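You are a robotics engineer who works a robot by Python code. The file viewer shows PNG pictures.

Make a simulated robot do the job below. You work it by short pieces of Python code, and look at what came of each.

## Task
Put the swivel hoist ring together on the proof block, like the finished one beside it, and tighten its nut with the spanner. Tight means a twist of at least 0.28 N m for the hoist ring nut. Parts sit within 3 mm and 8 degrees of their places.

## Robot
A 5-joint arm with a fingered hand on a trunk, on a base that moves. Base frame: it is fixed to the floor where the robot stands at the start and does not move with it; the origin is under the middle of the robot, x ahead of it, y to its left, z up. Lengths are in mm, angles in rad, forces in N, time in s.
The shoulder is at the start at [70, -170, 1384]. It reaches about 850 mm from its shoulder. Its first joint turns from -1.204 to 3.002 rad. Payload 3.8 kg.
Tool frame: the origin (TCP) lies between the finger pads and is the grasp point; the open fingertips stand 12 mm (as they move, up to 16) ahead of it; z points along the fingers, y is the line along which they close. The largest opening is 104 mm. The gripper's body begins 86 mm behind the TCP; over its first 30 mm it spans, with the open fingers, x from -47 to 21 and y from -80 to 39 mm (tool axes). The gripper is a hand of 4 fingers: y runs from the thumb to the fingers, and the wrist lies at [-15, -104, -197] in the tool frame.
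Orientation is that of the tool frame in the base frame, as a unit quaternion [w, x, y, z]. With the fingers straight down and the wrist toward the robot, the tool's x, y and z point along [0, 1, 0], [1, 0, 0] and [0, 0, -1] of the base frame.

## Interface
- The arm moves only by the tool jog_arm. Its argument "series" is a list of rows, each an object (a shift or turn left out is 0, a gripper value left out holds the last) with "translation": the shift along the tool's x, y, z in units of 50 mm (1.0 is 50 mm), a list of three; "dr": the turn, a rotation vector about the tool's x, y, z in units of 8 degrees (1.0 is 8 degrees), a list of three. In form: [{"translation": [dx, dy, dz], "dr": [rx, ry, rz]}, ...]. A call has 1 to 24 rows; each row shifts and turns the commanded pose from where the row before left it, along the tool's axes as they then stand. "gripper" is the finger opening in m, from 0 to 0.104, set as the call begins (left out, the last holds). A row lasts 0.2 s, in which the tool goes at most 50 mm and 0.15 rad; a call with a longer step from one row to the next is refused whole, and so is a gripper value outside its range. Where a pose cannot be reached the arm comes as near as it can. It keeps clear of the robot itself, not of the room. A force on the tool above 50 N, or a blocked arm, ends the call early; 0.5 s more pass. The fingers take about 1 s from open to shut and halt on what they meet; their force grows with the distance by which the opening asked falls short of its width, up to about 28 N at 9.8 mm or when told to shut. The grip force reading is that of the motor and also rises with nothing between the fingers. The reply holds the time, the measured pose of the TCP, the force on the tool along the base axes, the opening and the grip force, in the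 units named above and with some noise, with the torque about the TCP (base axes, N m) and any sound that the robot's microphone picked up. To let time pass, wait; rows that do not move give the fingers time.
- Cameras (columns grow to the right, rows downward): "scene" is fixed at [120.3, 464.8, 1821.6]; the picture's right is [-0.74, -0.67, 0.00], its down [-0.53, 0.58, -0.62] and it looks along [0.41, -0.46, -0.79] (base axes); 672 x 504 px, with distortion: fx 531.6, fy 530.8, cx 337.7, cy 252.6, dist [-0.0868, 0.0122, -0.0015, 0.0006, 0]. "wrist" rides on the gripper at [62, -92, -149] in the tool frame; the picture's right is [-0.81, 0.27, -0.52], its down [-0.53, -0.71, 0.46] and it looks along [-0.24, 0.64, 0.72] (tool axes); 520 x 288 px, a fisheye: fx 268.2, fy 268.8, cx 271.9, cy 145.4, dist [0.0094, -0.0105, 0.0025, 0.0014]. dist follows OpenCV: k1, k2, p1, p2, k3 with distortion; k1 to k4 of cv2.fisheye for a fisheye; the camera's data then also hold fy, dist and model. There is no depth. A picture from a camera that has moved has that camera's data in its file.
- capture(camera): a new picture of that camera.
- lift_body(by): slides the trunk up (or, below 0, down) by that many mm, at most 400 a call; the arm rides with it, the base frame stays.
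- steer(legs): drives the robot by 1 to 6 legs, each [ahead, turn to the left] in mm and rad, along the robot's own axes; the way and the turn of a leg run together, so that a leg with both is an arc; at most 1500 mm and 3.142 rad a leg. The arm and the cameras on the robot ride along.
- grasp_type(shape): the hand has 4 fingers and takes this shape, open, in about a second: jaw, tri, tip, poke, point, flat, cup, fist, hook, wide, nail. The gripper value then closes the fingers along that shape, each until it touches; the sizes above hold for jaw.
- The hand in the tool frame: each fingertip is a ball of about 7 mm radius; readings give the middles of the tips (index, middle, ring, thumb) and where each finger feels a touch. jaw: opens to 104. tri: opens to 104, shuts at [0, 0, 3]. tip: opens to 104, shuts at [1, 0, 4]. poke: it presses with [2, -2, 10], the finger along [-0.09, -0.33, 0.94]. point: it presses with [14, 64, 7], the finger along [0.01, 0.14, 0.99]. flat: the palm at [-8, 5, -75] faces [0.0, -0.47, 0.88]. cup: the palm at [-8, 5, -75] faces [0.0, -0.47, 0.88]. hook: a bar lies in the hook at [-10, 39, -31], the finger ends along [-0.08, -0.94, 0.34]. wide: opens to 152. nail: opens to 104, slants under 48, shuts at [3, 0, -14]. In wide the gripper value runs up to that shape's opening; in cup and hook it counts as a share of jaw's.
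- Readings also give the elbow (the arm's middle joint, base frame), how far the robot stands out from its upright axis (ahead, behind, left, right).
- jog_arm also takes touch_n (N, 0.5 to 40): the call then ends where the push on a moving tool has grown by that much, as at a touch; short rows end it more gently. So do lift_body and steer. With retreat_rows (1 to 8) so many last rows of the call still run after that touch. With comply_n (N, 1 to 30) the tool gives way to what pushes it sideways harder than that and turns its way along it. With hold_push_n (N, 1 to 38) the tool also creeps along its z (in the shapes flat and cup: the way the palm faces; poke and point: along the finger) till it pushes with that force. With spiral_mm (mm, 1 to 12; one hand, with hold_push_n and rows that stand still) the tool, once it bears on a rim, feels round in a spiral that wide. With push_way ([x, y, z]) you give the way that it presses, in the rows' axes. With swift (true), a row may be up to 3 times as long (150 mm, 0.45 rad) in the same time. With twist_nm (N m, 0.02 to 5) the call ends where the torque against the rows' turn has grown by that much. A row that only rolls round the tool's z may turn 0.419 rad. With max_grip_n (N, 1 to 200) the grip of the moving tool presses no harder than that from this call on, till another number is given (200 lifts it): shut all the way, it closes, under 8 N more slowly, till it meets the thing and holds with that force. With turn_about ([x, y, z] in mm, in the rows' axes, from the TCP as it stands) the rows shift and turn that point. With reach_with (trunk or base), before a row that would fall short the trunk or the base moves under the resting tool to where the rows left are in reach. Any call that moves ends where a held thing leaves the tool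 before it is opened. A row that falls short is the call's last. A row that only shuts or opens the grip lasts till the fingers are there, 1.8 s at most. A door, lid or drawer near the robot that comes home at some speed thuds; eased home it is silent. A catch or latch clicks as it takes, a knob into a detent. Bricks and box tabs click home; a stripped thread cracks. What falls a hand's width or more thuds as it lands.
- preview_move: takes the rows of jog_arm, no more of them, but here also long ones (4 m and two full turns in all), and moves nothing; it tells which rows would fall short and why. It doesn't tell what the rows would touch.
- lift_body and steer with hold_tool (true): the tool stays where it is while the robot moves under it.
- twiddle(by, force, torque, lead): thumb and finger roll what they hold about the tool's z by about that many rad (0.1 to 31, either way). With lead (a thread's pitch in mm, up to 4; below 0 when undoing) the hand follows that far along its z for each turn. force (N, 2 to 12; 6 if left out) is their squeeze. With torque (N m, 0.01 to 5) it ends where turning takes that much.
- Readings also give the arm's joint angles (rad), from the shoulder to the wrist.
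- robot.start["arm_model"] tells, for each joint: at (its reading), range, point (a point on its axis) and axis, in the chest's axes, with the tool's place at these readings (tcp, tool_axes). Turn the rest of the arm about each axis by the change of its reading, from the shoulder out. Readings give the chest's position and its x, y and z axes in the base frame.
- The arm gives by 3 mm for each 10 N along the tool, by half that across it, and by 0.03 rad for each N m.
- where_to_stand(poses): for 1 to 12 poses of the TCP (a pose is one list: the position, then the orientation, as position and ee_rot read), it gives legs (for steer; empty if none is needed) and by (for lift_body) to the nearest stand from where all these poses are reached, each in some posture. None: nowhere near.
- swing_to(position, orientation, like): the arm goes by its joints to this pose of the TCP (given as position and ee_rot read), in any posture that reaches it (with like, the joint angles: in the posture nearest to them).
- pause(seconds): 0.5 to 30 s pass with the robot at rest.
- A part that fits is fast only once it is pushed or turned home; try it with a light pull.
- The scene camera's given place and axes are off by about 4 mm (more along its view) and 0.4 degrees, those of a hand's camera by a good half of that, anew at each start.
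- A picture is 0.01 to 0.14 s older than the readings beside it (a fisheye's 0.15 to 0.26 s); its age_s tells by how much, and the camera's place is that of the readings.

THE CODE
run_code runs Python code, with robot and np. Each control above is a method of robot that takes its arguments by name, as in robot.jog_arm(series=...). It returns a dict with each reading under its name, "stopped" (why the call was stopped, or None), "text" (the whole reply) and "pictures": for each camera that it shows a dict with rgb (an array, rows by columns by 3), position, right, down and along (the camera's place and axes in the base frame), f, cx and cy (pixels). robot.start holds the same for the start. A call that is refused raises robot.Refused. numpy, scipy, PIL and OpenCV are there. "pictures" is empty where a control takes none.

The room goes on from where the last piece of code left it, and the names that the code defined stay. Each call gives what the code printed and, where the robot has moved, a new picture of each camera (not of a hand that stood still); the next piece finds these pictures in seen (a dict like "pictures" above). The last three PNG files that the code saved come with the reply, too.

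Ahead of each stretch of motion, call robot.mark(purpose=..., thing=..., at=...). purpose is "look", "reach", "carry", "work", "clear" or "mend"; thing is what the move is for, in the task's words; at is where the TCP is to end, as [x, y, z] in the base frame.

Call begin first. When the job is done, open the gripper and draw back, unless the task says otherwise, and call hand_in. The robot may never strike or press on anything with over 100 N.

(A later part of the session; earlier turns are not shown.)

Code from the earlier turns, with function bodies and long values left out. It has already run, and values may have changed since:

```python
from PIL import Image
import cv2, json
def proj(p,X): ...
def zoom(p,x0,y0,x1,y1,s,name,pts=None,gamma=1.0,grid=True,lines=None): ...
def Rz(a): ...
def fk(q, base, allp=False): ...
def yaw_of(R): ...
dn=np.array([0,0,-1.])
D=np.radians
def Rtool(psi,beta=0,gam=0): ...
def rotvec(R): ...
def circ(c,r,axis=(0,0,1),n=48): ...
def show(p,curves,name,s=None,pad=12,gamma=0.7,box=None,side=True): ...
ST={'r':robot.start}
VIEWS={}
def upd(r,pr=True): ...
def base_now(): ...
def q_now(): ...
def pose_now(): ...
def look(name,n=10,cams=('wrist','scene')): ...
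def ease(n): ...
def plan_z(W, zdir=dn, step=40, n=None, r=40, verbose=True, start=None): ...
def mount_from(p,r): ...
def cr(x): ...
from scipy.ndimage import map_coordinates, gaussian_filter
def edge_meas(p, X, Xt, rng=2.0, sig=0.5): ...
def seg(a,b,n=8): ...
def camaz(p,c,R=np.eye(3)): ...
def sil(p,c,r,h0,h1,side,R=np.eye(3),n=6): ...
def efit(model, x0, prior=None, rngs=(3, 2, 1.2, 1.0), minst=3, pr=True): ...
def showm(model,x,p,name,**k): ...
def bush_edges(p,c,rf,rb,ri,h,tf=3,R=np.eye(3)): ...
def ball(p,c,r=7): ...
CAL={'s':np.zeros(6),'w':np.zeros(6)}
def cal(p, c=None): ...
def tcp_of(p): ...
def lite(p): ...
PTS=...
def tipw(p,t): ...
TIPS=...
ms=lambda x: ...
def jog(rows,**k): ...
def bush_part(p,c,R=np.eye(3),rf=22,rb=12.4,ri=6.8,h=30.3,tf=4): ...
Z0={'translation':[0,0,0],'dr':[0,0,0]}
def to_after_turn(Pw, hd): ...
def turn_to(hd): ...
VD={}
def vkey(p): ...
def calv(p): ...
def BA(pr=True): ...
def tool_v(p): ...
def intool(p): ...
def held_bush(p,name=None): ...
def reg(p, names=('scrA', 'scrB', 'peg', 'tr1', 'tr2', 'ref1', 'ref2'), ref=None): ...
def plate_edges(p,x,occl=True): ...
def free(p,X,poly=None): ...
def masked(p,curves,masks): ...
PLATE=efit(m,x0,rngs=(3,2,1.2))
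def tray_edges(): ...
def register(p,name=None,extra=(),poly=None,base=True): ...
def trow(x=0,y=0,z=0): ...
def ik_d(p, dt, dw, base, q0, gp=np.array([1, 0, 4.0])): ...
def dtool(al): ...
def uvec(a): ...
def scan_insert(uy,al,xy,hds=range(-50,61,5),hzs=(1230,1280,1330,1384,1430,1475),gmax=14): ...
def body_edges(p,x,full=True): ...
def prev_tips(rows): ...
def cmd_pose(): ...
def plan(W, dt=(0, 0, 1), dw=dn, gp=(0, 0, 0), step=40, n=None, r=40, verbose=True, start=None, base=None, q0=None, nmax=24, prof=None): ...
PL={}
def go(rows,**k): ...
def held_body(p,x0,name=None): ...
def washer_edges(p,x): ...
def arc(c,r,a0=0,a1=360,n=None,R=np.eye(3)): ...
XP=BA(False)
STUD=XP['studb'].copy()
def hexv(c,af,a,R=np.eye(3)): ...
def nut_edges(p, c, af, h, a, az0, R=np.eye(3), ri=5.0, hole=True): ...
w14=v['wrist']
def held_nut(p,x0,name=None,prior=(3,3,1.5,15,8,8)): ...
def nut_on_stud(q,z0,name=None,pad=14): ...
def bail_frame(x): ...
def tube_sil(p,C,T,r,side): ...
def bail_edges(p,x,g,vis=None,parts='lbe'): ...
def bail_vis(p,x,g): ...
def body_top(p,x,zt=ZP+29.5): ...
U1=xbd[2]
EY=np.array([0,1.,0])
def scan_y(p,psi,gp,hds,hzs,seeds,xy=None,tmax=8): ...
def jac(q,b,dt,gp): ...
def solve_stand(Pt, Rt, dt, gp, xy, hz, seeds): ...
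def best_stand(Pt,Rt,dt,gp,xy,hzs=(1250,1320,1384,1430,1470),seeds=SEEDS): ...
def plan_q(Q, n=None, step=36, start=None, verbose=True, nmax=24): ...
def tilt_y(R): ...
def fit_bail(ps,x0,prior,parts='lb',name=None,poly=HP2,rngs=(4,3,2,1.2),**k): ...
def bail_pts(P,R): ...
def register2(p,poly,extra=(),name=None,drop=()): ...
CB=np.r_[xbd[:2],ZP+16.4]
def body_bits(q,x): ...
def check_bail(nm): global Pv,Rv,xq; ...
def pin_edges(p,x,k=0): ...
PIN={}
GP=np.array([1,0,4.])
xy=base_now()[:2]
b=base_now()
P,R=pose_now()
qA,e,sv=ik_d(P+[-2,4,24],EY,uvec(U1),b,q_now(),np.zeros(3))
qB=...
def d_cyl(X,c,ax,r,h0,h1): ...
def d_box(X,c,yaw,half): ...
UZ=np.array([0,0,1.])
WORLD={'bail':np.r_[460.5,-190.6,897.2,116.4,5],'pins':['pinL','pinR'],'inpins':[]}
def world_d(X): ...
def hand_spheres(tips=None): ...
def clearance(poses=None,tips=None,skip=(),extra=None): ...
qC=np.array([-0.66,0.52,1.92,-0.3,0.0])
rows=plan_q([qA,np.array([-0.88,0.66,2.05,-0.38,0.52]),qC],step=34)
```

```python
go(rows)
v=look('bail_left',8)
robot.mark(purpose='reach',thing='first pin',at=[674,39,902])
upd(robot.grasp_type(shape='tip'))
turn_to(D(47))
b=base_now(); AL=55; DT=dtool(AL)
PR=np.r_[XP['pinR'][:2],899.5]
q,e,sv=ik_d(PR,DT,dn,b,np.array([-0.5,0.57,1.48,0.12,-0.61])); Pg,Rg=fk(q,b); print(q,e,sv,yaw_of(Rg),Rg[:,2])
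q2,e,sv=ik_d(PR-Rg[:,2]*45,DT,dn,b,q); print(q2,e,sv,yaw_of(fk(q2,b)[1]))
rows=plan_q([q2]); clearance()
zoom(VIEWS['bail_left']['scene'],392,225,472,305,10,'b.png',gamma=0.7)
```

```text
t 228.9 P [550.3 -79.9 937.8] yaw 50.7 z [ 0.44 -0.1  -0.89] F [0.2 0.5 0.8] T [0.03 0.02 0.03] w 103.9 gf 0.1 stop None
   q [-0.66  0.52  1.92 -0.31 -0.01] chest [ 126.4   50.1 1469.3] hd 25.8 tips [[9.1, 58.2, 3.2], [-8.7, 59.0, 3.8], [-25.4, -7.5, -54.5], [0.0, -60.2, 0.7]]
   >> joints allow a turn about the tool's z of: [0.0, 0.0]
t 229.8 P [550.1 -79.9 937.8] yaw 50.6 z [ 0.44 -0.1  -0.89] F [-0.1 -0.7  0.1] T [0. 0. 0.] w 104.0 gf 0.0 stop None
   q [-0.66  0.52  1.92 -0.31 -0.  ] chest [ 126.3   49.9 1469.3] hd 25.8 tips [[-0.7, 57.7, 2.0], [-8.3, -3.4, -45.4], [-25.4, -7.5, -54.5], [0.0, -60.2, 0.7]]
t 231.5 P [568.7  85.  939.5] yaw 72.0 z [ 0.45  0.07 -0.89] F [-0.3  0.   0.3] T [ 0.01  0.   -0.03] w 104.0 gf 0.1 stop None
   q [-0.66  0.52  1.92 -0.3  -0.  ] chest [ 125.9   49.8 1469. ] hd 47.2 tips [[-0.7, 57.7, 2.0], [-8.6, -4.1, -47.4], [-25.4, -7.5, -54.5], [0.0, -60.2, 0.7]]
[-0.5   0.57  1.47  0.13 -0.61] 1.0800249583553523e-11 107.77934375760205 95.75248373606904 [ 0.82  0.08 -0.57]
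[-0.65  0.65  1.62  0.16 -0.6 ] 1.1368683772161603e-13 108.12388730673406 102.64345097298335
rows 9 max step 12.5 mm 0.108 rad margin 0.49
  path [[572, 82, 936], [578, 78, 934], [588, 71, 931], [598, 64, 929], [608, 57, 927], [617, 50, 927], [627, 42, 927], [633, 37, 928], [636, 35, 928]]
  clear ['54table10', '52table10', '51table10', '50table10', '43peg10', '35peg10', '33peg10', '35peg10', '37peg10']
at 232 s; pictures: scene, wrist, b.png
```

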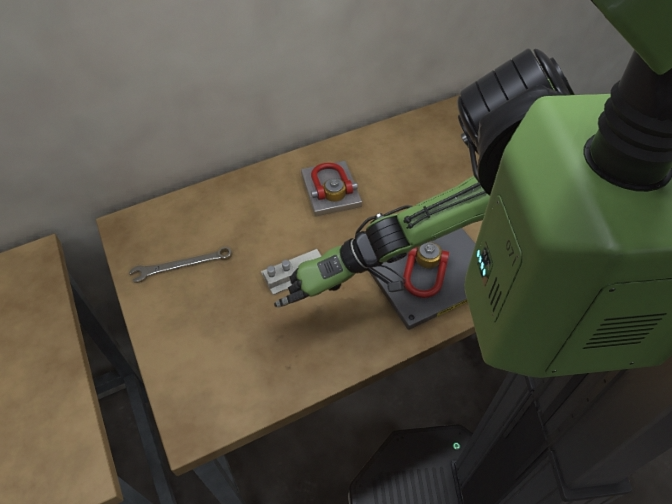

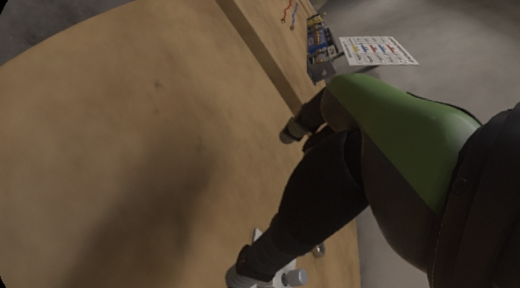

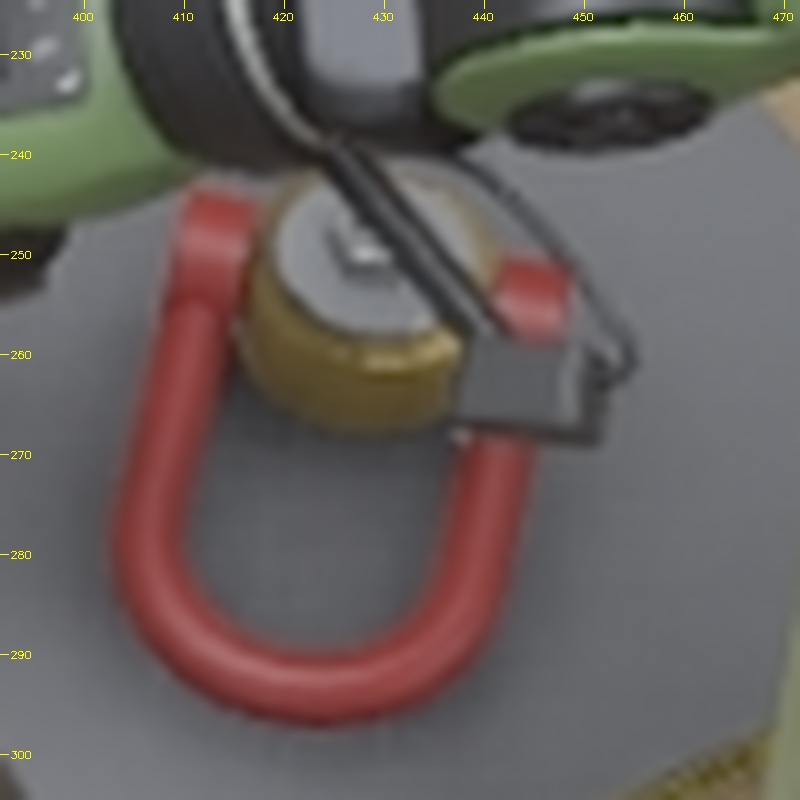

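```python
go(rows,gripper=0.025)
upd(robot.pause(seconds=0.5),False)
v=look('pin1_pre',8); w28=v['wrist']; p=cal(w28)
P,R=tcp_of(w28); tips=np.array(ST['r']['fingertips'])@R.T+P
show(p,[circ(XP[n],8.4) for n in ('pinL','pinR')]+[circ(XP[n]-[0,0,13.5],8.4) for n in ('pinL','pinR')]+[ball(p,tips[0]),ball(p,tips[3])]+[X for X,_ in tray_edges()],'a.png',pad=10,gamma=0.6,side=False)
```

```text
t 233.6 P [636.3  34.3 928.6] yaw 102.9 z [ 0.8   0.18 -0.57] F [-0.5 -1.  -0.3] T [0.   0.03 0.  ] w 23.6 gf 0.0 stop None
   q [-0.65  0.65  1.62  0.16 -0.6 ] chest [ 125.2   50.5 1469.4] hd 47.2 tips [[0.9, 18.5, 4.1], [-8.6, -4.1, -47.4], [-24.8, -7.2, -55.9], [0.4, -20.8, 3.0]]
   >> joints allow a turn about the tool's z of: [0.0, 0.0]
at 234 s; pictures: scene, wrist, a.png
```

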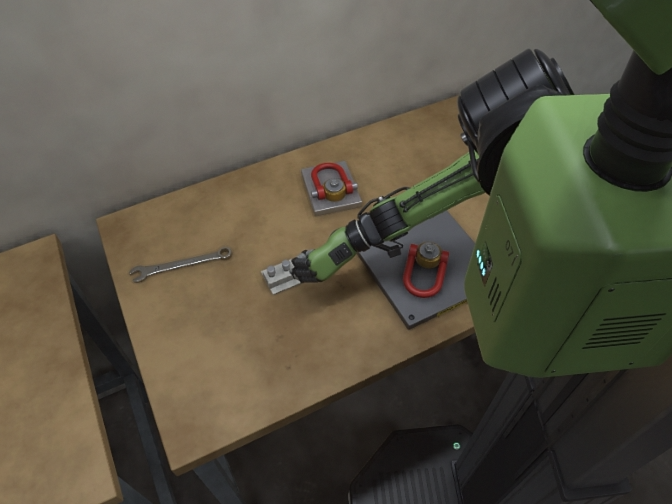

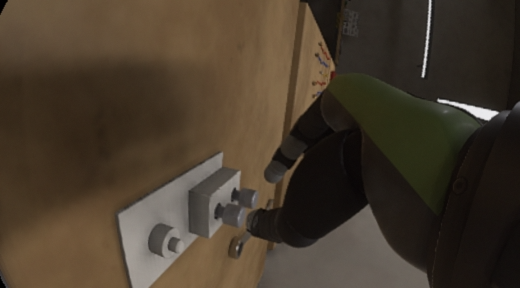

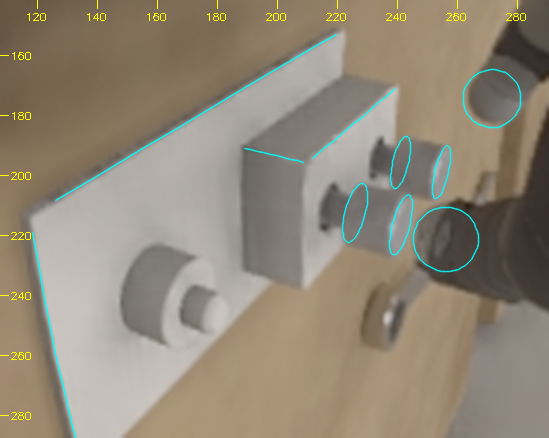

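```python
HP5=np.array([[243,205],[262,200],[282,190],[260,178],[268,150],[300,105],[325,75],[350,65],[520,100],[520,288],[330,288],[300,252],[243,238]],np.float32)
zoom(w28,205,165,290,245,12,'a.png',gamma=0.6)
def reg_tray(p,poly,name=None):
    cur=tray_edges(); q0=cal(p); mk=[free(q0,X,poly) for X,_ in cur]; edge_meas(p,*cur[0])
    m=lambda x:masked(cal(p,CAL['w']+x),cur,mk)
    x=efit(m,np.zeros(6),prior=[1.2,1.2,1.2,2.5,2.5,2.5],rngs=(2.5,2,1.2)); VD[vkey(p)]=x; return calv(p)
zoom(w28,105,140,260,288,7,'b.png',gamma=0.6)
```

```text
at 234 s; pictures: a.png, b.png
```

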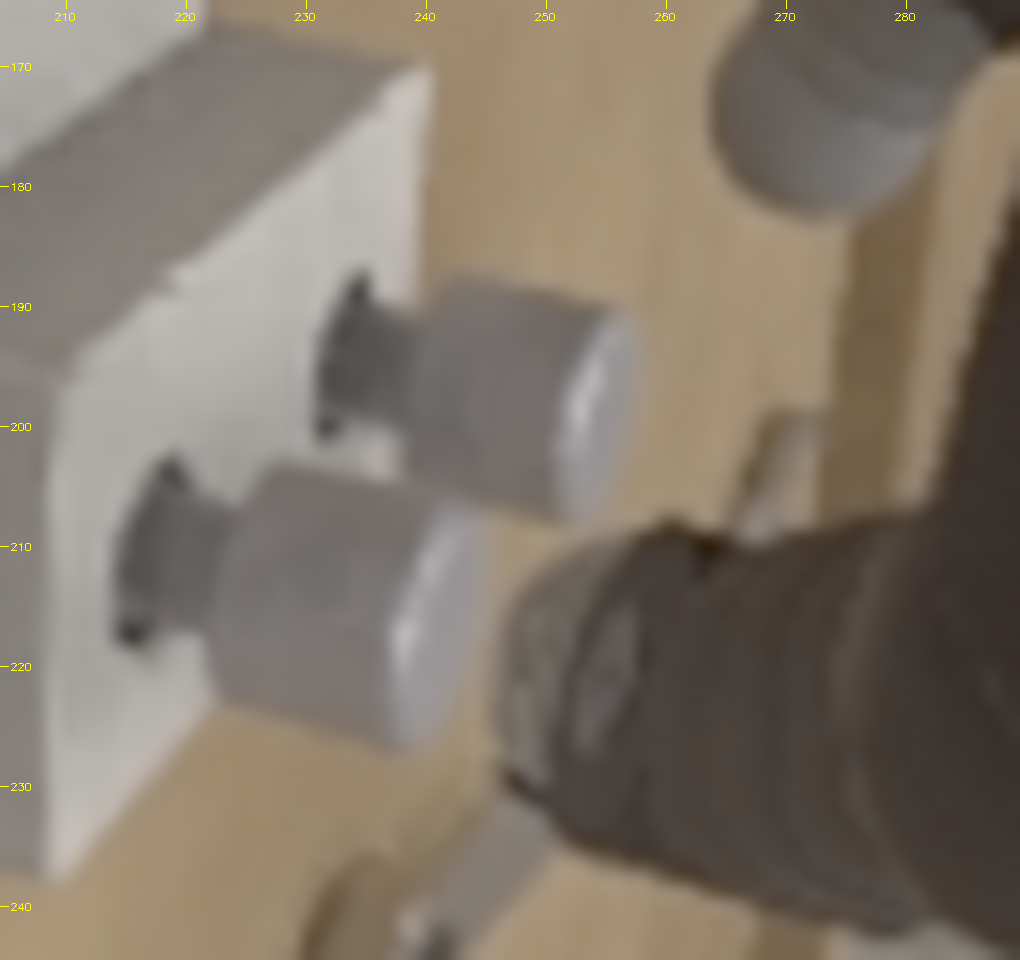

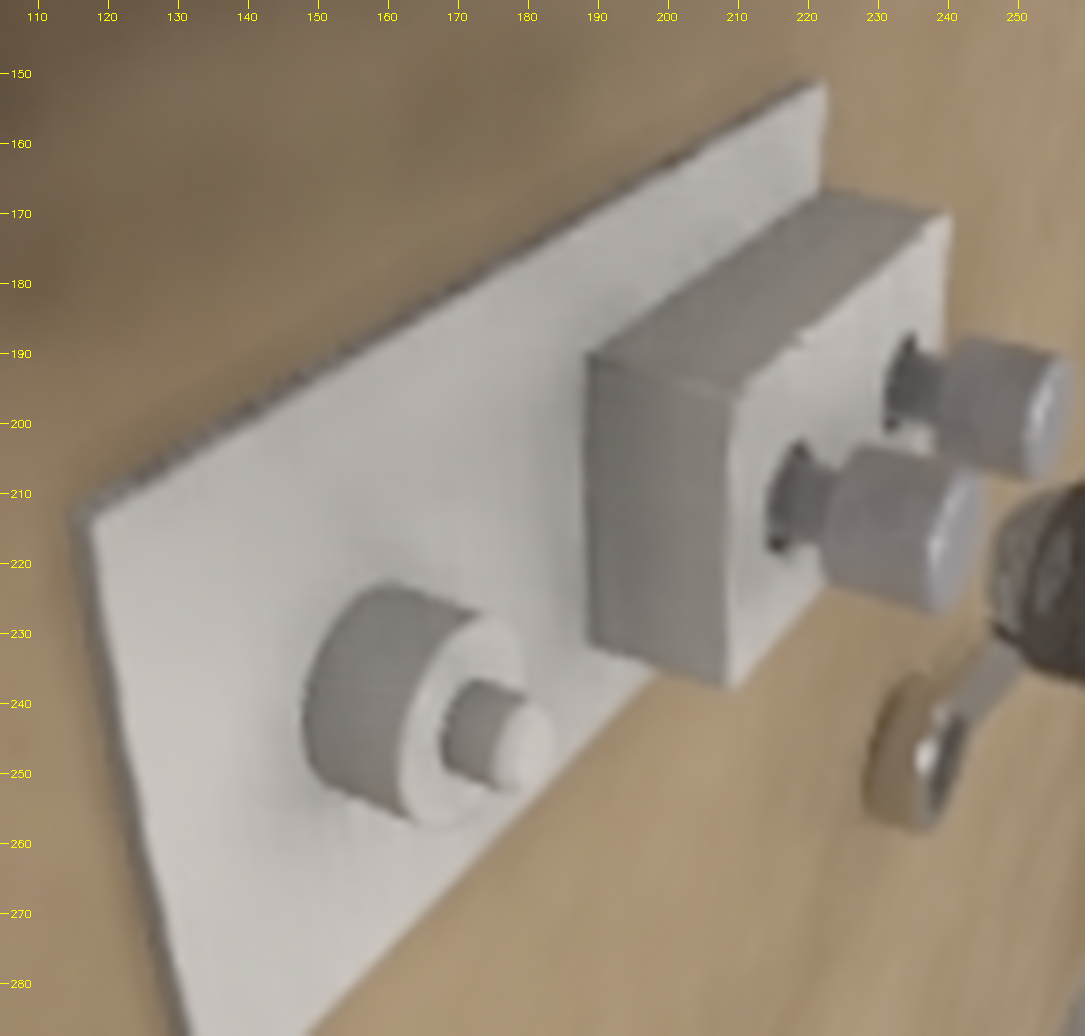

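```python
for n,uv in {'tr1':(117.4,213.7),'tr3':(222.7,150.7),'hb1':(188,190),'hb2':(209.6,196),'hb3':(240.5,169.8),'pinR':(241.3,216.6),'pinL':(254.3,198.9),'peg':(179.8,246.3)}.items(): PTS[n].append((w28,uv))
TIPS+=[(w28,tipw(w28,[0.9,18.5,4.1]),(272.6,173.4),1.2),(w14,tipw(w14,[2.1,21.1,-13.6]),(284.7,160.6),1.2)]
CALold={k:v.copy() for k,v in CAL.items()}; XPold=dict(XP); VDold=dict(VD)
XPn=BA(False); print({k:(XPn[k]-XP[k]).round(1).tolist() for k in XP}); print(VD[vkey(w28)])
```

```text
scene [ 0.75 -0.37 -5.8  -0.48 -9.52  2.44] [2.98 2.7  1.64 2.46 2.65 1.43]
wrist [ 1.29  2.42  3.27 -3.05 -1.64 -1.03] [0.54 0.57 0.92 2.22 2.14 1.81]
{'scrA': [-0.1, -0.2, -0.1], 'scrB': [0.0, -0.1, -0.1], 'peg': [0.4, -0.3, -0.6], 'tr1': [-0.0, -0.1, -0.1], 'tr2': [-0.1, -0.2, -0.1], 'pinR': [0.2, -0.1, -0.4], 'hb1': [-0.2, -0.1, -0.1], 'hb2': [0.2, -0.2, -0.4], 'hb3': [0.0, -0.1, -0.3], 'tr3': [-0.1, -0.2, -0.2], 'bush': [-0.0, -0.1, -0.2], 'ref1': [0.0, -0.2, -0.3], 'ref2': [0.1, -0.3, -0.3], 'tcorner': [0.2, -0.0, -0.8], 'studb': [-0.0, -0.1, -0.1], 'studt': [-0.0, -0.1, -0.1], 'scrC': [-0.1, -0.2, -0.1], 'scrD': [0.0, -0.1, -0.1], 'pinL': [0.2, -0.1, -0.5], 'nut': [0.1, -0.2, -0.4], 'eyeR': [0.1, -0.2, -0.3], 'eyeL': [0.1, -0.2, -0.4]}
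[-0.33 -0.07  0.42 -0.71  0.37 -0.02]
at 234 s; pictures: none, as the robot has not moved
```

```python
XP=XPn; GP=np.array([0.7,-0.8,3.5])
Pv,Rv=tool_v(w28); Pc,Rc=cmd_pose(); offc=Pc-Pv; print(offc,rotvec(Rc@Rv.T)*1000)
PR=np.r_[XP['pinR'][:2],XP['pinR'][2]-5.3]
rows=plan([PR+offc*0.5],dt=DT,dw=dn,gp=GP,step=10,start=(Pc,Rc)); clearance(skip=('pinR',))
go(rows,touch_n=3)
upd(robot.pause(seconds=0.5),False)
v=look('pin1_at',8); w29=v['wrist']; p=reg_tray(w29,HP5); Pv,Rv=tool_v(w29); tips=np.array(ST['r']['fingertips'])@Rv.T+Pv
print('grip point in tool',Rv.T@(PR-Pv),'axis',Rv.T@dn,DT)
show(p,[circ(XP['pinR'],8.4),circ(XP['pinR']-[0,0,13.5],8.4),ball(p,tips[0]),ball(p,tips[3])],'a.png',pad=22,gamma=0.6)
```

```text
[-1.46  0.33 -0.26] [ 2.26  0.85 -2.21]
rows 7 max step 8.5 mm 0.024 rad ik err 0.00 end q [-0.5   0.57  1.47  0.13 -0.61] margin 0.52 yaw 95.6
  clear ['37holder10', '32holder10', '26holder0', '18pinL0', '11pinL0', '6pinL0', '4pinL0']
t 236.4 P [672.2  39.9 902.1] yaw 95.7 z [ 0.82  0.08 -0.57] F [0.4 0.5 1.6] T [ 0.01 -0.01  0.  ] w 24.2 gf 0.1 stop None
   q [-0.5   0.57  1.46  0.14 -0.61] chest [ 125.3   50.7 1469.4] hd 47.2 tips [[0.9, 18.5, 4.1], [-8.6, -4.1, -47.4], [-24.8, -7.2, -55.9], [0.4, -20.8, 3.0]]
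   >> joints allow a turn about the tool's z of: [0.0, 0.0]
fit [-0.08  0.23 -0.69 -1.2   0.26  0.23] rms 0.45 px n 38
grip point in tool [ 0.79 -0.69  4.08] axis [ 0.82 -0.    0.57] [0.82 0.   0.57]
at 237 s; pictures: scene, wrist, a.png
```

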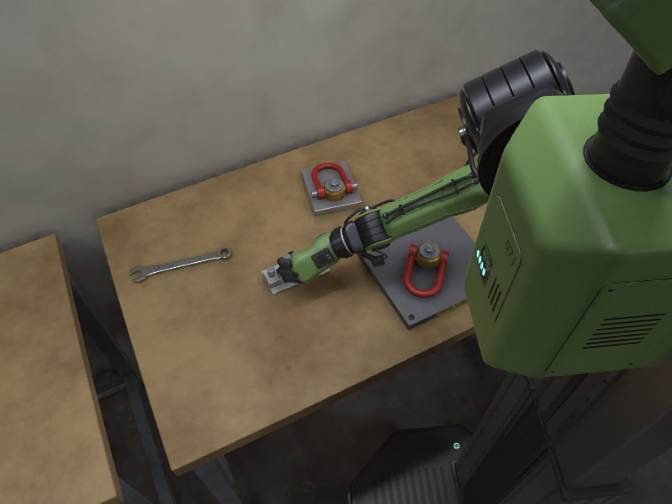

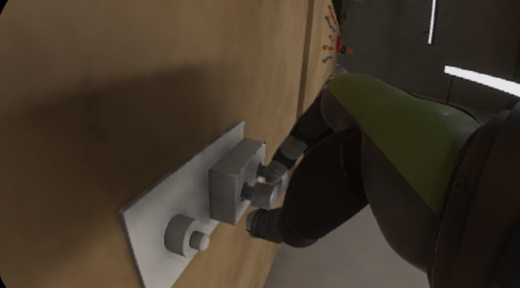

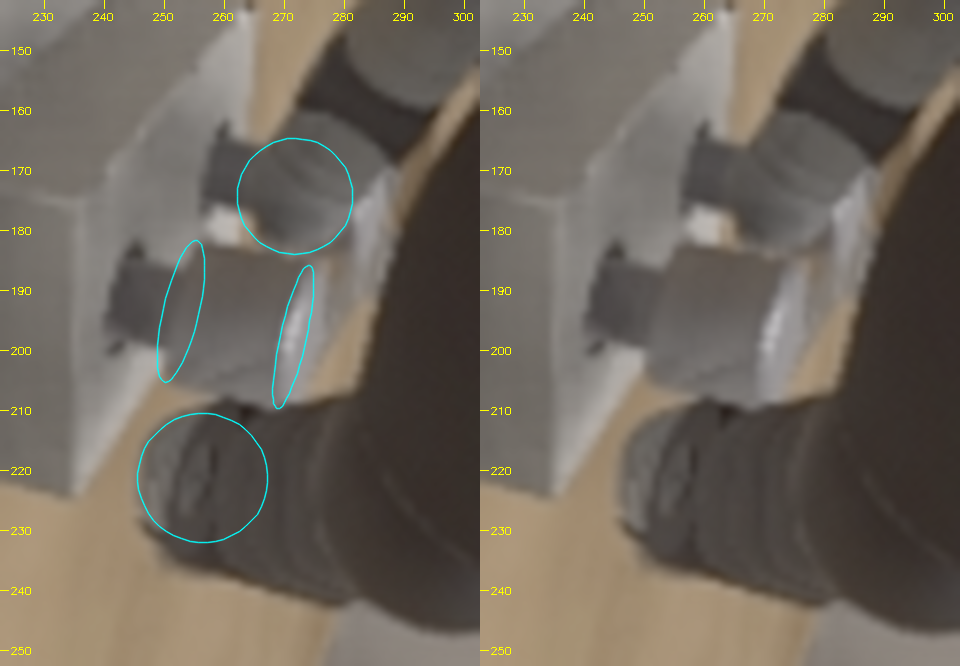

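```python
jog([Z0]*3,gripper=0.0,max_grip_n=20)
v=look('pin1_grip',8); w30=v['wrist']
robot.mark(purpose='carry',thing='first pin',at=[416,-213,900])
Pc,Rc=cmd_pose(); WORLD['pins']=['pinL']
rows=plan([Pc+Rc@GP+[0,0,34]],dt=DT,dw=dn,gp=GP,step=9,start=(Pc,Rc)); clearance()
go(rows)
upd(robot.pause(seconds=0.5),False)
v=look('pin1_up',10); w31=v['wrist']
Image.fromarray(np.hstack([cv2.resize((np.clip(w['f32'][160:240,205:300]/255,0,1)**0.6*255).astype(np.uint8),None,fx=8,fy=8,interpolation=cv2.INTER_LANCZOS4) for w in (w30,w31)])).save('a.png')
```

```text
t 239.2 P [671.8  39.4 902.2] yaw 95.7 z [ 0.81  0.08 -0.57] F [ 0.3 -1.8 -0.6] T [-0.05  0.01 -0.01] w 16.6 gf 9.1 stop None
   q [-0.5   0.57  1.47  0.14 -0.61] chest [ 125.4   50.2 1469.4] hd 47.2 tips [[-0.1, 13.6, 2.8], [-9.1, -2.7, -58.1], [-25.4, -4.9, -64.9], [-0.5, -13.7, 2.0]]
   >> mean force: [0.17, 0.13, 0.17]
   >> touch: [[1.0, 9.1, 1.9], -, -, [0.8, -8.9, 1.4]]
   >> joints allow a turn about the tool's z of: [0.0, 0.0]
rows 6 max step 7.4 mm 0.017 rad ik err 0.00 end q [-0.58  0.68  1.59  0.11 -0.54] margin 0.57 yaw 99.7
  clear ['8pinL0', '8pinL0', '12pinL0', '17pinL0', '23pinL0', '25pinL0']
t 240.6 P [671.3  40.3 936.5] yaw 99.6 z [ 0.81  0.14 -0.58] F [ 0.6 -0.2  0. ] T [ 0.    0.02 -0.01] w 16.8 gf 9.1 stop None
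   q [-0.58  0.68  1.59  0.1  -0.53] chest [ 125.3   50.4 1469.4] hd 47.2 tips [[-0.1, 13.6, 2.8], [-9.1, -2.7, -58.1], [-25.4, -4.9, -64.9], [0.4, -12.8, 2.3]]
   >> touch: [[0.9, 10.7, 2.8], -, -, [1.0, -7.4, 2.6]]
   >> joints allow a turn about the tool's z of: [0.0, 0.0]
at 241 s; pictures: scene, wrist, a.png
```

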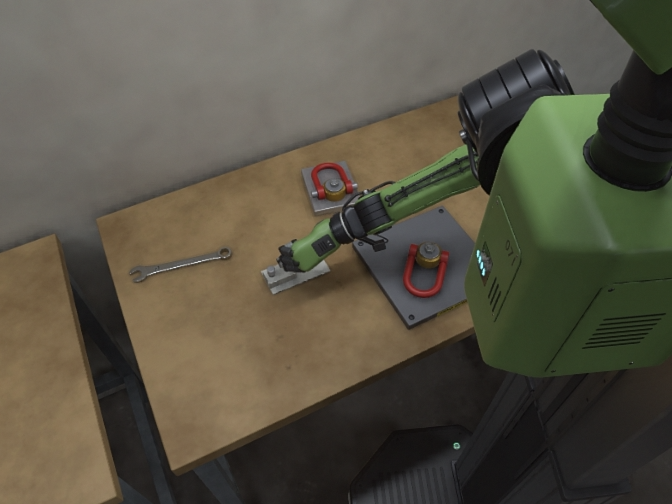

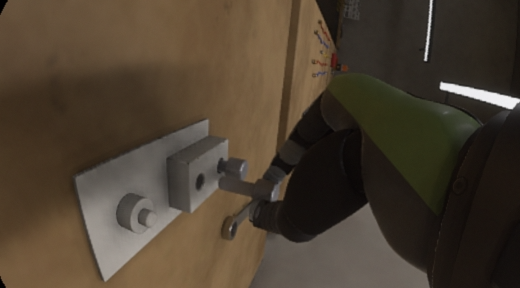

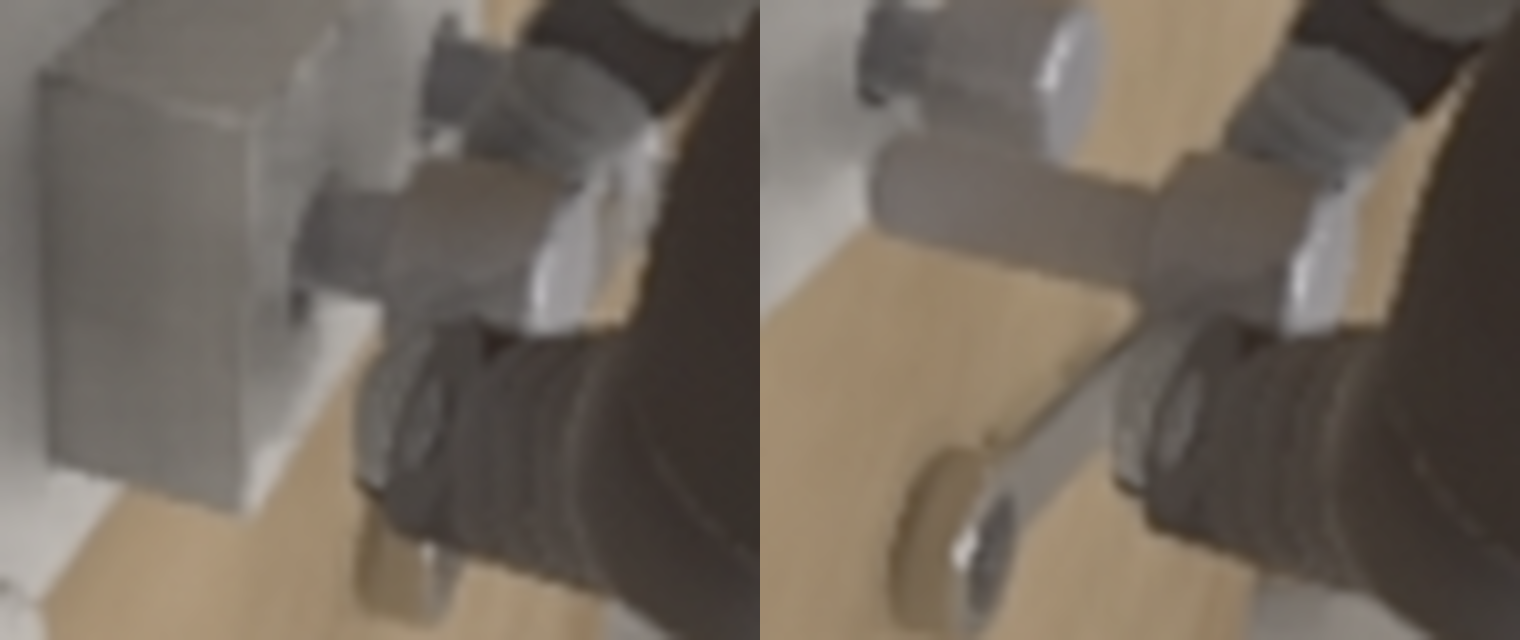

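```python
def pin_axes(a,b):
    # a: angle from tool z toward tool x; b: swing toward tool y
    d=np.array([np.sin(D(a))*np.cos(D(b)),np.sin(D(b)),np.cos(D(a))*np.cos(D(b))]); e1=np.cross([0,1,0],d); e1/=np.linalg.norm(e1); return np.c_[e1,np.cross(d,e1),d]
PG=dict(rh=8.5,lh=13.8,rs=4.7,ls=27.)
def pin_model(q,top,R,g,s0,tip=True,s_end=None):
    az=camaz(q,top,R); d=R[:,2]; L=g['lh']+g['ls']; e=s_end or L-2.5
    out=[(q,sil(q,top,g['rs'],g['lh']+3,e,1,R,12)),(q,sil(q,top,g['rs'],g['lh']+3,e,-1,R,12)),(q,sil(q,top,g['rh'],2,g['lh']-1,s0,R,8)),
         (q,arc(top+0.3*d,g['rh']-0.2,az+120,az+240,n=8,R=R)),(q,arc(top+1.0*d,g['rh'],az-50,az+50,n=8,R=R))]
    if tip: out.append((q,arc(top+L*d,g['rs']-0.8,az-50,az+50,n=6,R=R)))
    return out
q=intool(w31)
def m(x):
    R=pin_axes(x[3],x[4]); g=dict(PG,rs=x[5],ls=x[6]); return pin_model(q,np.array(x[:3])-6*R[:,2],R,g,1)
xp=efit(m,[0.8,0,2.4,55,0,4.7,27],prior=[1,0.5,0.7,8,2,1,4],rngs=(3,2,1.5,1.2)); showm(m,xp,q,'a.png',pad=12,gamma=0.6)
```

```text
fit [ 0.87  0.28  0.13 52.24  1.45  4.84 27.91] rms 0.53 px n 50
at 241 s; pictures: a.png
```

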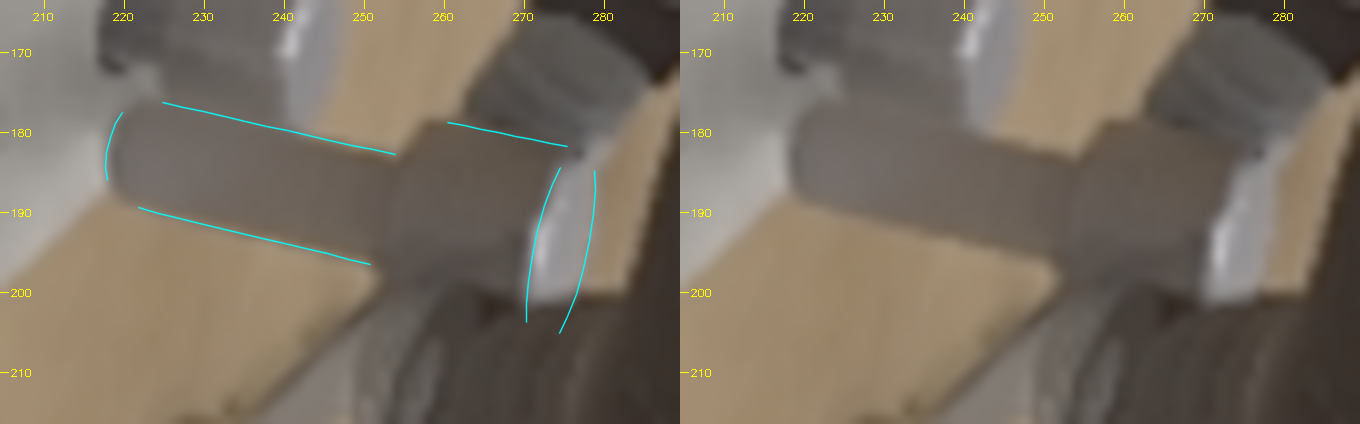

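```python
GP1=np.array([0.6,1.3,2.4]); DT1=pin_axes(53.5,0.5)[:,2]
UB=26.5; dwI=uvec(UB); CE=np.r_[460.5,-190.6,898.3]   # eye axis in the map
b=base_now(); bb=b.copy(); bb[2]=D(-21)
q=np.array([-0.53,0.1,1.84,-0.5,1.03])
for dist,dz in ((50,0),(80,0),(90,0),(95,20),(95,45),(95,75)):
    q,e,sv=ik_d(CE-dist*dwI+[0,0,dz],DT1,dwI,bb,q,GP1); print(dist,dz,q,'e %.2f sv %.0f gam %.1f'%(e,sv,np.degrees(np.arcsin(fk(q,bb)[1][2,1]))))
qH=q.copy()
pinS=np.array([[*(GP1+DT1*s),5.5] for s in (12,22,31)])
rows=plan_q([qH]); clearance(extra=pinS)
print(robot.preview_move(series=rows)['text'])
clearance([fk(qH,(b[0],b[1],D(h),b[3])) for h in range(47,-25,-8)],extra=pinS)
```

```text
50 0 [-0.48  0.03  1.81 -0.53  1.  ] e 0.00 sv 87 gam -5.2
80 0 [-0.54  0.09  1.82 -0.47  1.06] e 0.00 sv 92 gam -3.8
90 0 [-0.56  0.12  1.83 -0.45  1.08] e 0.00 sv 94 gam -3.5
95 20 [-0.59  0.14  1.91 -0.5   1.1 ] e 0.00 sv 97 gam -3.5
95 45 [-0.61  0.16  2.02 -0.58  1.12] e 0.00 sv 99 gam -3.6
95 75 [-0.63  0.18  2.13 -0.68  1.14] e 0.00 sv 101 gam -3.7
rows 24 max step 14.8 mm 0.121 rad margin 0.38
  path [[669, 41, 935], [665, 43, 933], [659, 46, 931], [652, 50, 929], [643, 55, 926], [632, 61, 923], [619, 69, 921], [607, 77, 920], [594, 85, 920], [582, 93, 920], [571, 101, 922], [559, 109, 924], [548, 117, 927], [538, 125, 931], [528, 133, 935], [519, 141, 941], [510, 148, 946], [502, 155, 953], [495, 161, 958], [490, 166, 963], [486, 170, 968], [483, 172, 971], [481, 174, 974], [480, 175, 975]]
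  clear ['12holder21', '11holder21', '9holder21', '11holder21', '21holder21', '26table21', '25table21', '25table21', '26table21', '28table21', '32table21', '36table21', '41table21', '47table21', '54table21', '62table21', '70table21', '78table21', '86table21', '93table21', '97table0', '100table0', '102table0', '104table0']
every row is in reach
fingertips at the last pose, as now bent (base frame): [[494.0, 179.0, 972.0], [484.0, 134.0, 1016.0], [483.0, 117.0, 1013.0], [467.0, 176.0, 975.0]]
  clear ['104table0', '104table0', '104table0', '104table0', '90plate0', '68nut8', '51nut1', '38nut0', '48nut21']
at 241 s; pictures: scene, wrist
```

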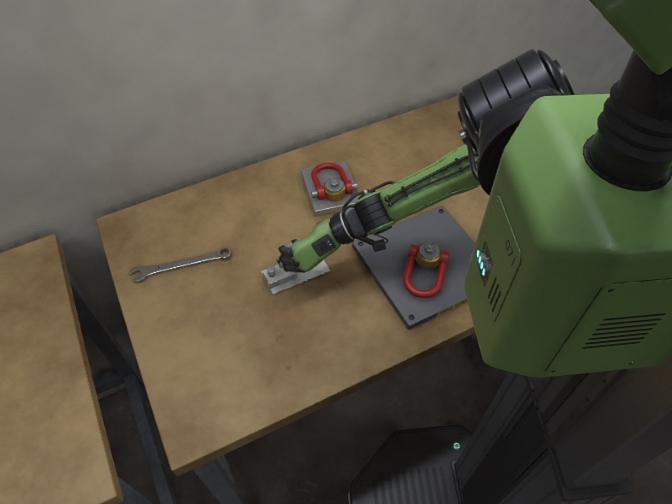

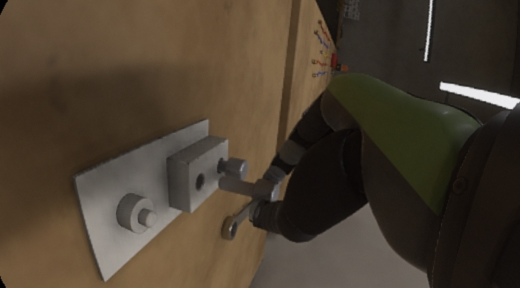

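```python
rows=plan_q([(q_now()+qH)/2+[0,0,0.13,0,0],qH],step=40); clearance(extra=pinS)
go(rows)
turn_to(D(-21))
v=look('pin1_high',8); w32=v['wrist']
rows=plan([CE-97*dwI+[0,0,20],CE-90*dwI+[0,0,1]],dt=DT1,dw=dwI,gp=GP1,step=22,r=15); clearance(extra=pinS)
go(rows)
upd(robot.pause(seconds=0.5),False)
v=look('pin1_near',10); w33=v['wrist']
zoom(w33,120,100,310,260,6,'a.png',gamma=0.6); zoom(v['scene'],392,215,490,305,10,'b.png',gamma=0.7)
```

```text
rows 23 max step 20.3 mm 0.127 rad margin 0.38
  path [[669, 43, 937], [664, 50, 938], [657, 58, 941], [647, 69, 944], [636, 82, 949], [624, 95, 954], [610, 109, 960], [597, 121, 966], [585, 131, 971], [573, 139, 975], [562, 146, 977], [552, 151, 978], [542, 156, 979], [532, 160, 980], [523, 164, 981], [514, 168, 982], [506, 171, 982], [499, 173, 981], [493, 174, 980], [488, 175, 978], [484, 175, 977], [482, 175, 976], [480, 175, 975]]
  clear ['14holder21', '16pinL21', '18pinL21', '28pinL21', '45pinL21', '57table21', '65table21', '72table21', '79table21', '85table21', '89table21', '93table21', '96table21', '100table21', '103table21', '106table21', '109table21', '109table10', '109table10', '108table0', '106table0', '105table0', '104table0']
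t 246.0 P [479.9 176.  975.8] yaw 5.3 z [-0.1   0.59 -0.8 ] F [0.5 0.2 0.6] T [0.   0.02 0.01] w 15.4 gf 8.8 stop None
   q [-0.63  0.18  2.13 -0.67  1.14] chest [ 125.1   50.4 1469.4] hd 47.2 tips [[-0.1, 13.6, 2.8], [-9.0, -1.2, -59.5], [-24.6, -4.6, -66.0], [-0.3, -13.2, 2.5]]
   >> touch: [[0.8, 10.2, 3.0], -, -, [0.7, -8.3, 2.4]]
   >> joints allow a turn about the tool's z of: [0.0, 0.0]
t 249.4 P [ 380.3 -227.5  975.1] yaw -61.9 z [ 0.5   0.33 -0.8 ] F [ 0.2  0.8 -0.4] T [0.03 0.04 0.01] w 15.4 gf 8.9 stop None
   q [-0.63  0.18  2.13 -0.67  1.15] chest [ 125.1   50.6 1469.4] hd -19.7 tips [[-0.1, 13.6, 2.8], [-9.0, -1.2, -59.5], [-24.6, -4.6, -66.0], [0.8, -13.4, 3.2]]
   >> touch: [[1.1, 10.2, 3.4], -, -, [1.6, -8.2, 2.3]]
rows 5 max step 19.4 mm 0.008 rad ik err 0.00 end q [-0.57  0.14  1.84 -0.47  1.13] margin 0.42 yaw -63.0
  clear ['48eyes21', '31eyes21', '20eyes21', '14eyes21', '9plate0']
t 251.2 P [ 378.  -231.4  901.5] yaw -62.8 z [ 0.5   0.33 -0.8 ] F [ 0.1  0.  -0.8] T [-0.01 -0.03  0.01] w 16.3 gf 9.2 stop None
   q [-0.57  0.15  1.84 -0.47  1.13] chest [ 125.    50.6 1469.4] hd -19.7 tips [[-0.1, 13.6, 2.8], [-9.0, -1.2, -59.5], [-24.6, -4.6, -66.0], [-0.2, -13.6, 2.0]]
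   >> touch: [[0.8, 9.9, 3.2], -, -, [1.5, -8.3, 1.9]]
   >> joints allow a turn about the tool's z of: [0.0, 0.0]
at 252 s; pictures: scene, wrist, a.png, b.png
```

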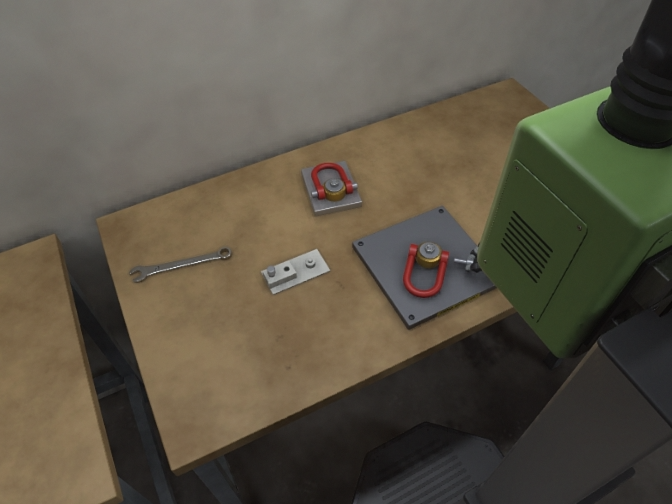

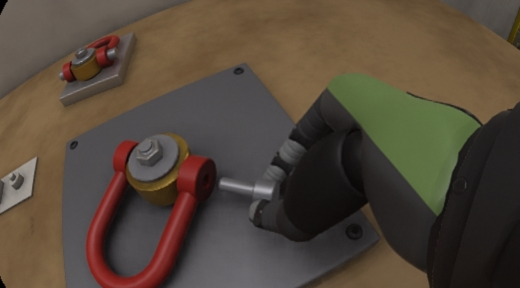

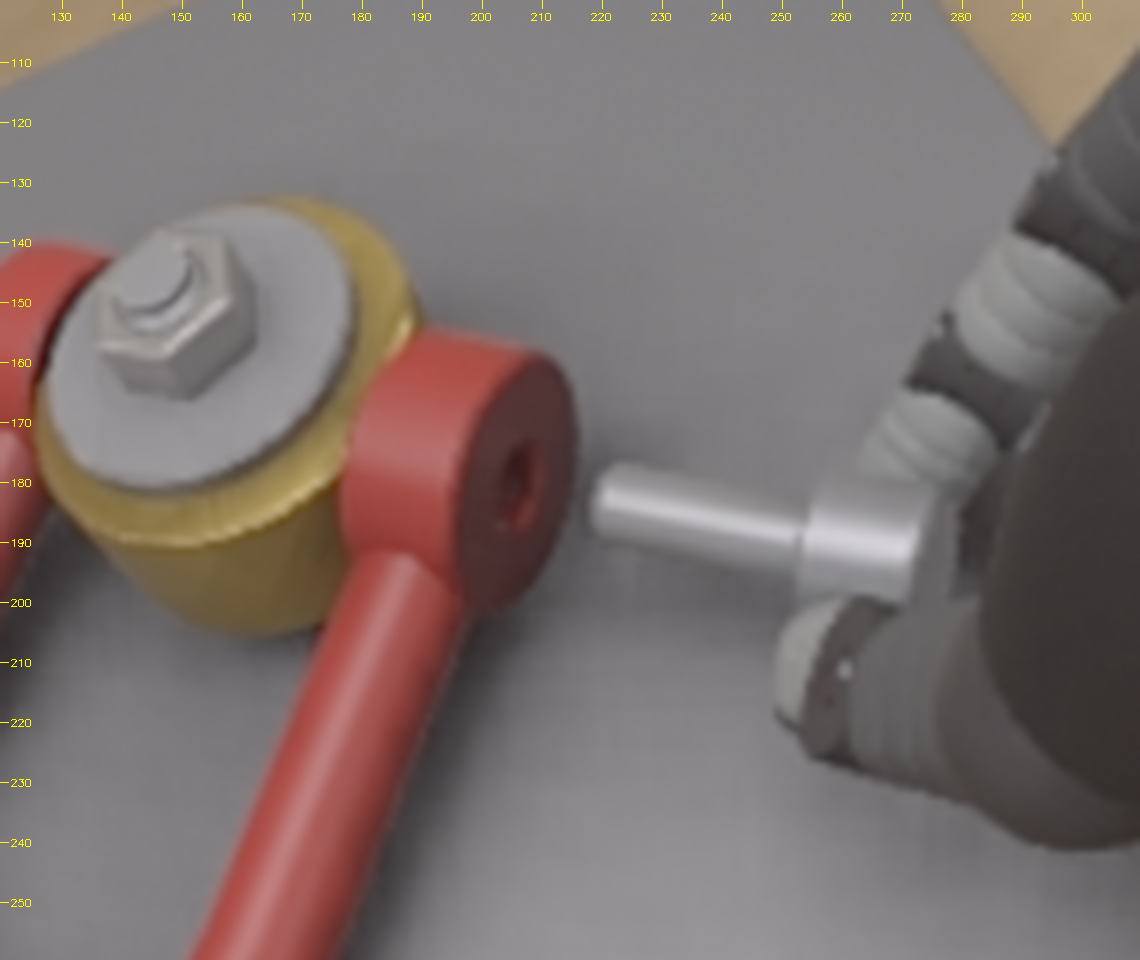

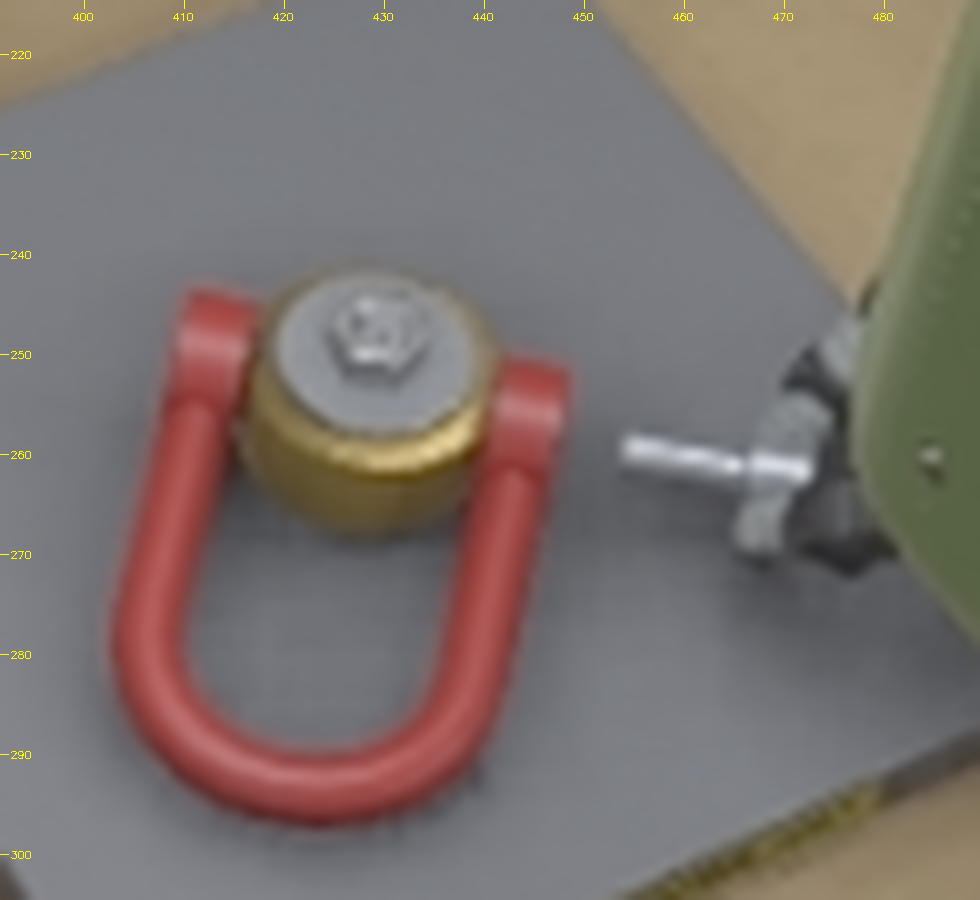

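```python
HP6=np.array([[215,172],[262,170],[268,150],[300,105],[325,75],[350,65],[520,100],[520,288],[425,288],[420,268],[385,245],[370,205],[310,248],[245,232],[245,205],[215,195]],np.float32)
def reg_plate(p,poly,name=None,drop=(),hide=None):
    cur=[c for i,c in enumerate(plate_edges(p,PLATE)) if i not in drop]; q0=cal(p); mk=[free(q0,X,poly) for X,_ in cur]
    if hide is not None:   # leave out points behind red or gold parts
        im=gaussian_filter(p['f32'],(1.5,1.5,0)); red=cv2.dilate(((im[...,0]>im[...,1]*1.6)&(im[...,0]>50)).astype(np.uint8),np.ones((7,7)))
        for k,(X,_) in zip(mk,cur):
            uv=np.clip(proj(q0,X).round().astype(int),[0,0],[519,287]); k&=red[uv[:,1],uv[:,0]]==0
    edge_meas(p,*cur[0]); m=lambda x:masked(cal(p,CAL['w']+x),cur,mk)
    x=efit(m,np.zeros(6),prior=[1.2,1.2,1.2,2.5,2.5,2.5],rngs=(2.5,2,1.2)); VD[vkey(p)]=x; q=calv(p)
    if name: show(q,[X for _,(X,Xt) in m(x)],name,side=False,s=3)
    return q
q33=reg_plate(w33,HP6,hide=1); q32=reg_plate(w32,HP6,hide=1)
x0=np.r_[CE,116.5,5,0]
xbl=fit_bail([q33,q32],x0,[3,3,0.7,3,0.7,0.4],'lbe','a.png',poly=HP6,rngs=(2.5,1.5,1.2),side=False,s=7)
def held_pin(w,name=None,a0=55,tip=True,s_end=None,c0=(0.8,1.0,2.5)):
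    q=intool(w)
    def m(x):
        R=pin_axes(x[3],x[4]); return pin_model(q,np.array(x[:3])-(6+x[5])*R[:,2],R,dict(PG,rs=4.7,ls=27.6),1,tip,s_end)
    x=efit(m,[*c0,a0,0,0],prior=[0.15,0.5,0.15,3,1,2],rngs=(2,1.5,1.2))
    if name: showm(m,x,q,name,pad=10,gamma=0.6)
    return x
xp=held_pin(w33,'b.png'); held_pin(w32); held_pin(w31)
def pin_report(w,xp,xbl):
    Pv,Rv=tool_v(w); d=pin_axes(xp[3],xp[4])[:,2]; tipT=xp[:3]+d*(13.8+27.6-6-xp[5]); c,Rb=bail_frame(xbl); ax=-Rb[:,1]
    if ax@(Rv@d)<0: ax=-ax
    side=np.cross(UZ,ax); T=Pv+Rv@tipT-c; dd=Rv@d
    print('tip: along %.1f (face at -42.6) left %.2f up %.2f | pin yaw off %.1f pitch %.1f'%(T@ax,T@side,T[2],np.degrees(dd@side),np.degrees(dd[2]-ax[2])))
    return tipT,d,c,ax
pin_report(w33,xp,xbl);
```

```text
fit [-1.05 -0.88  1.04  3.52 -2.13 -0.47] rms 0.41 px n 114
fit [ 0.91 -0.21 -0.01  1.83 -0.02 -0.1 ] rms 0.31 px n 107
fit [ 461.15 -190.77  898.36  116.62    5.01    0.05] rms 0.39 px n 221
fit [ 0.8   1.06  2.49 52.42  1.57  1.01] rms 0.54 px n 36
fit [ 0.79  0.82  2.51 50.57  2.29  0.93] rms 0.54 px n 37
fit [ 0.81  1.47  2.48 53.95  0.11  0.62] rms 0.45 px n 50
tip: along -55.6 (face at -42.6) left -0.33 up 1.26 | pin yaw off -0.7 pitch -1.2
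at 252 s; pictures: a.png, b.png
```

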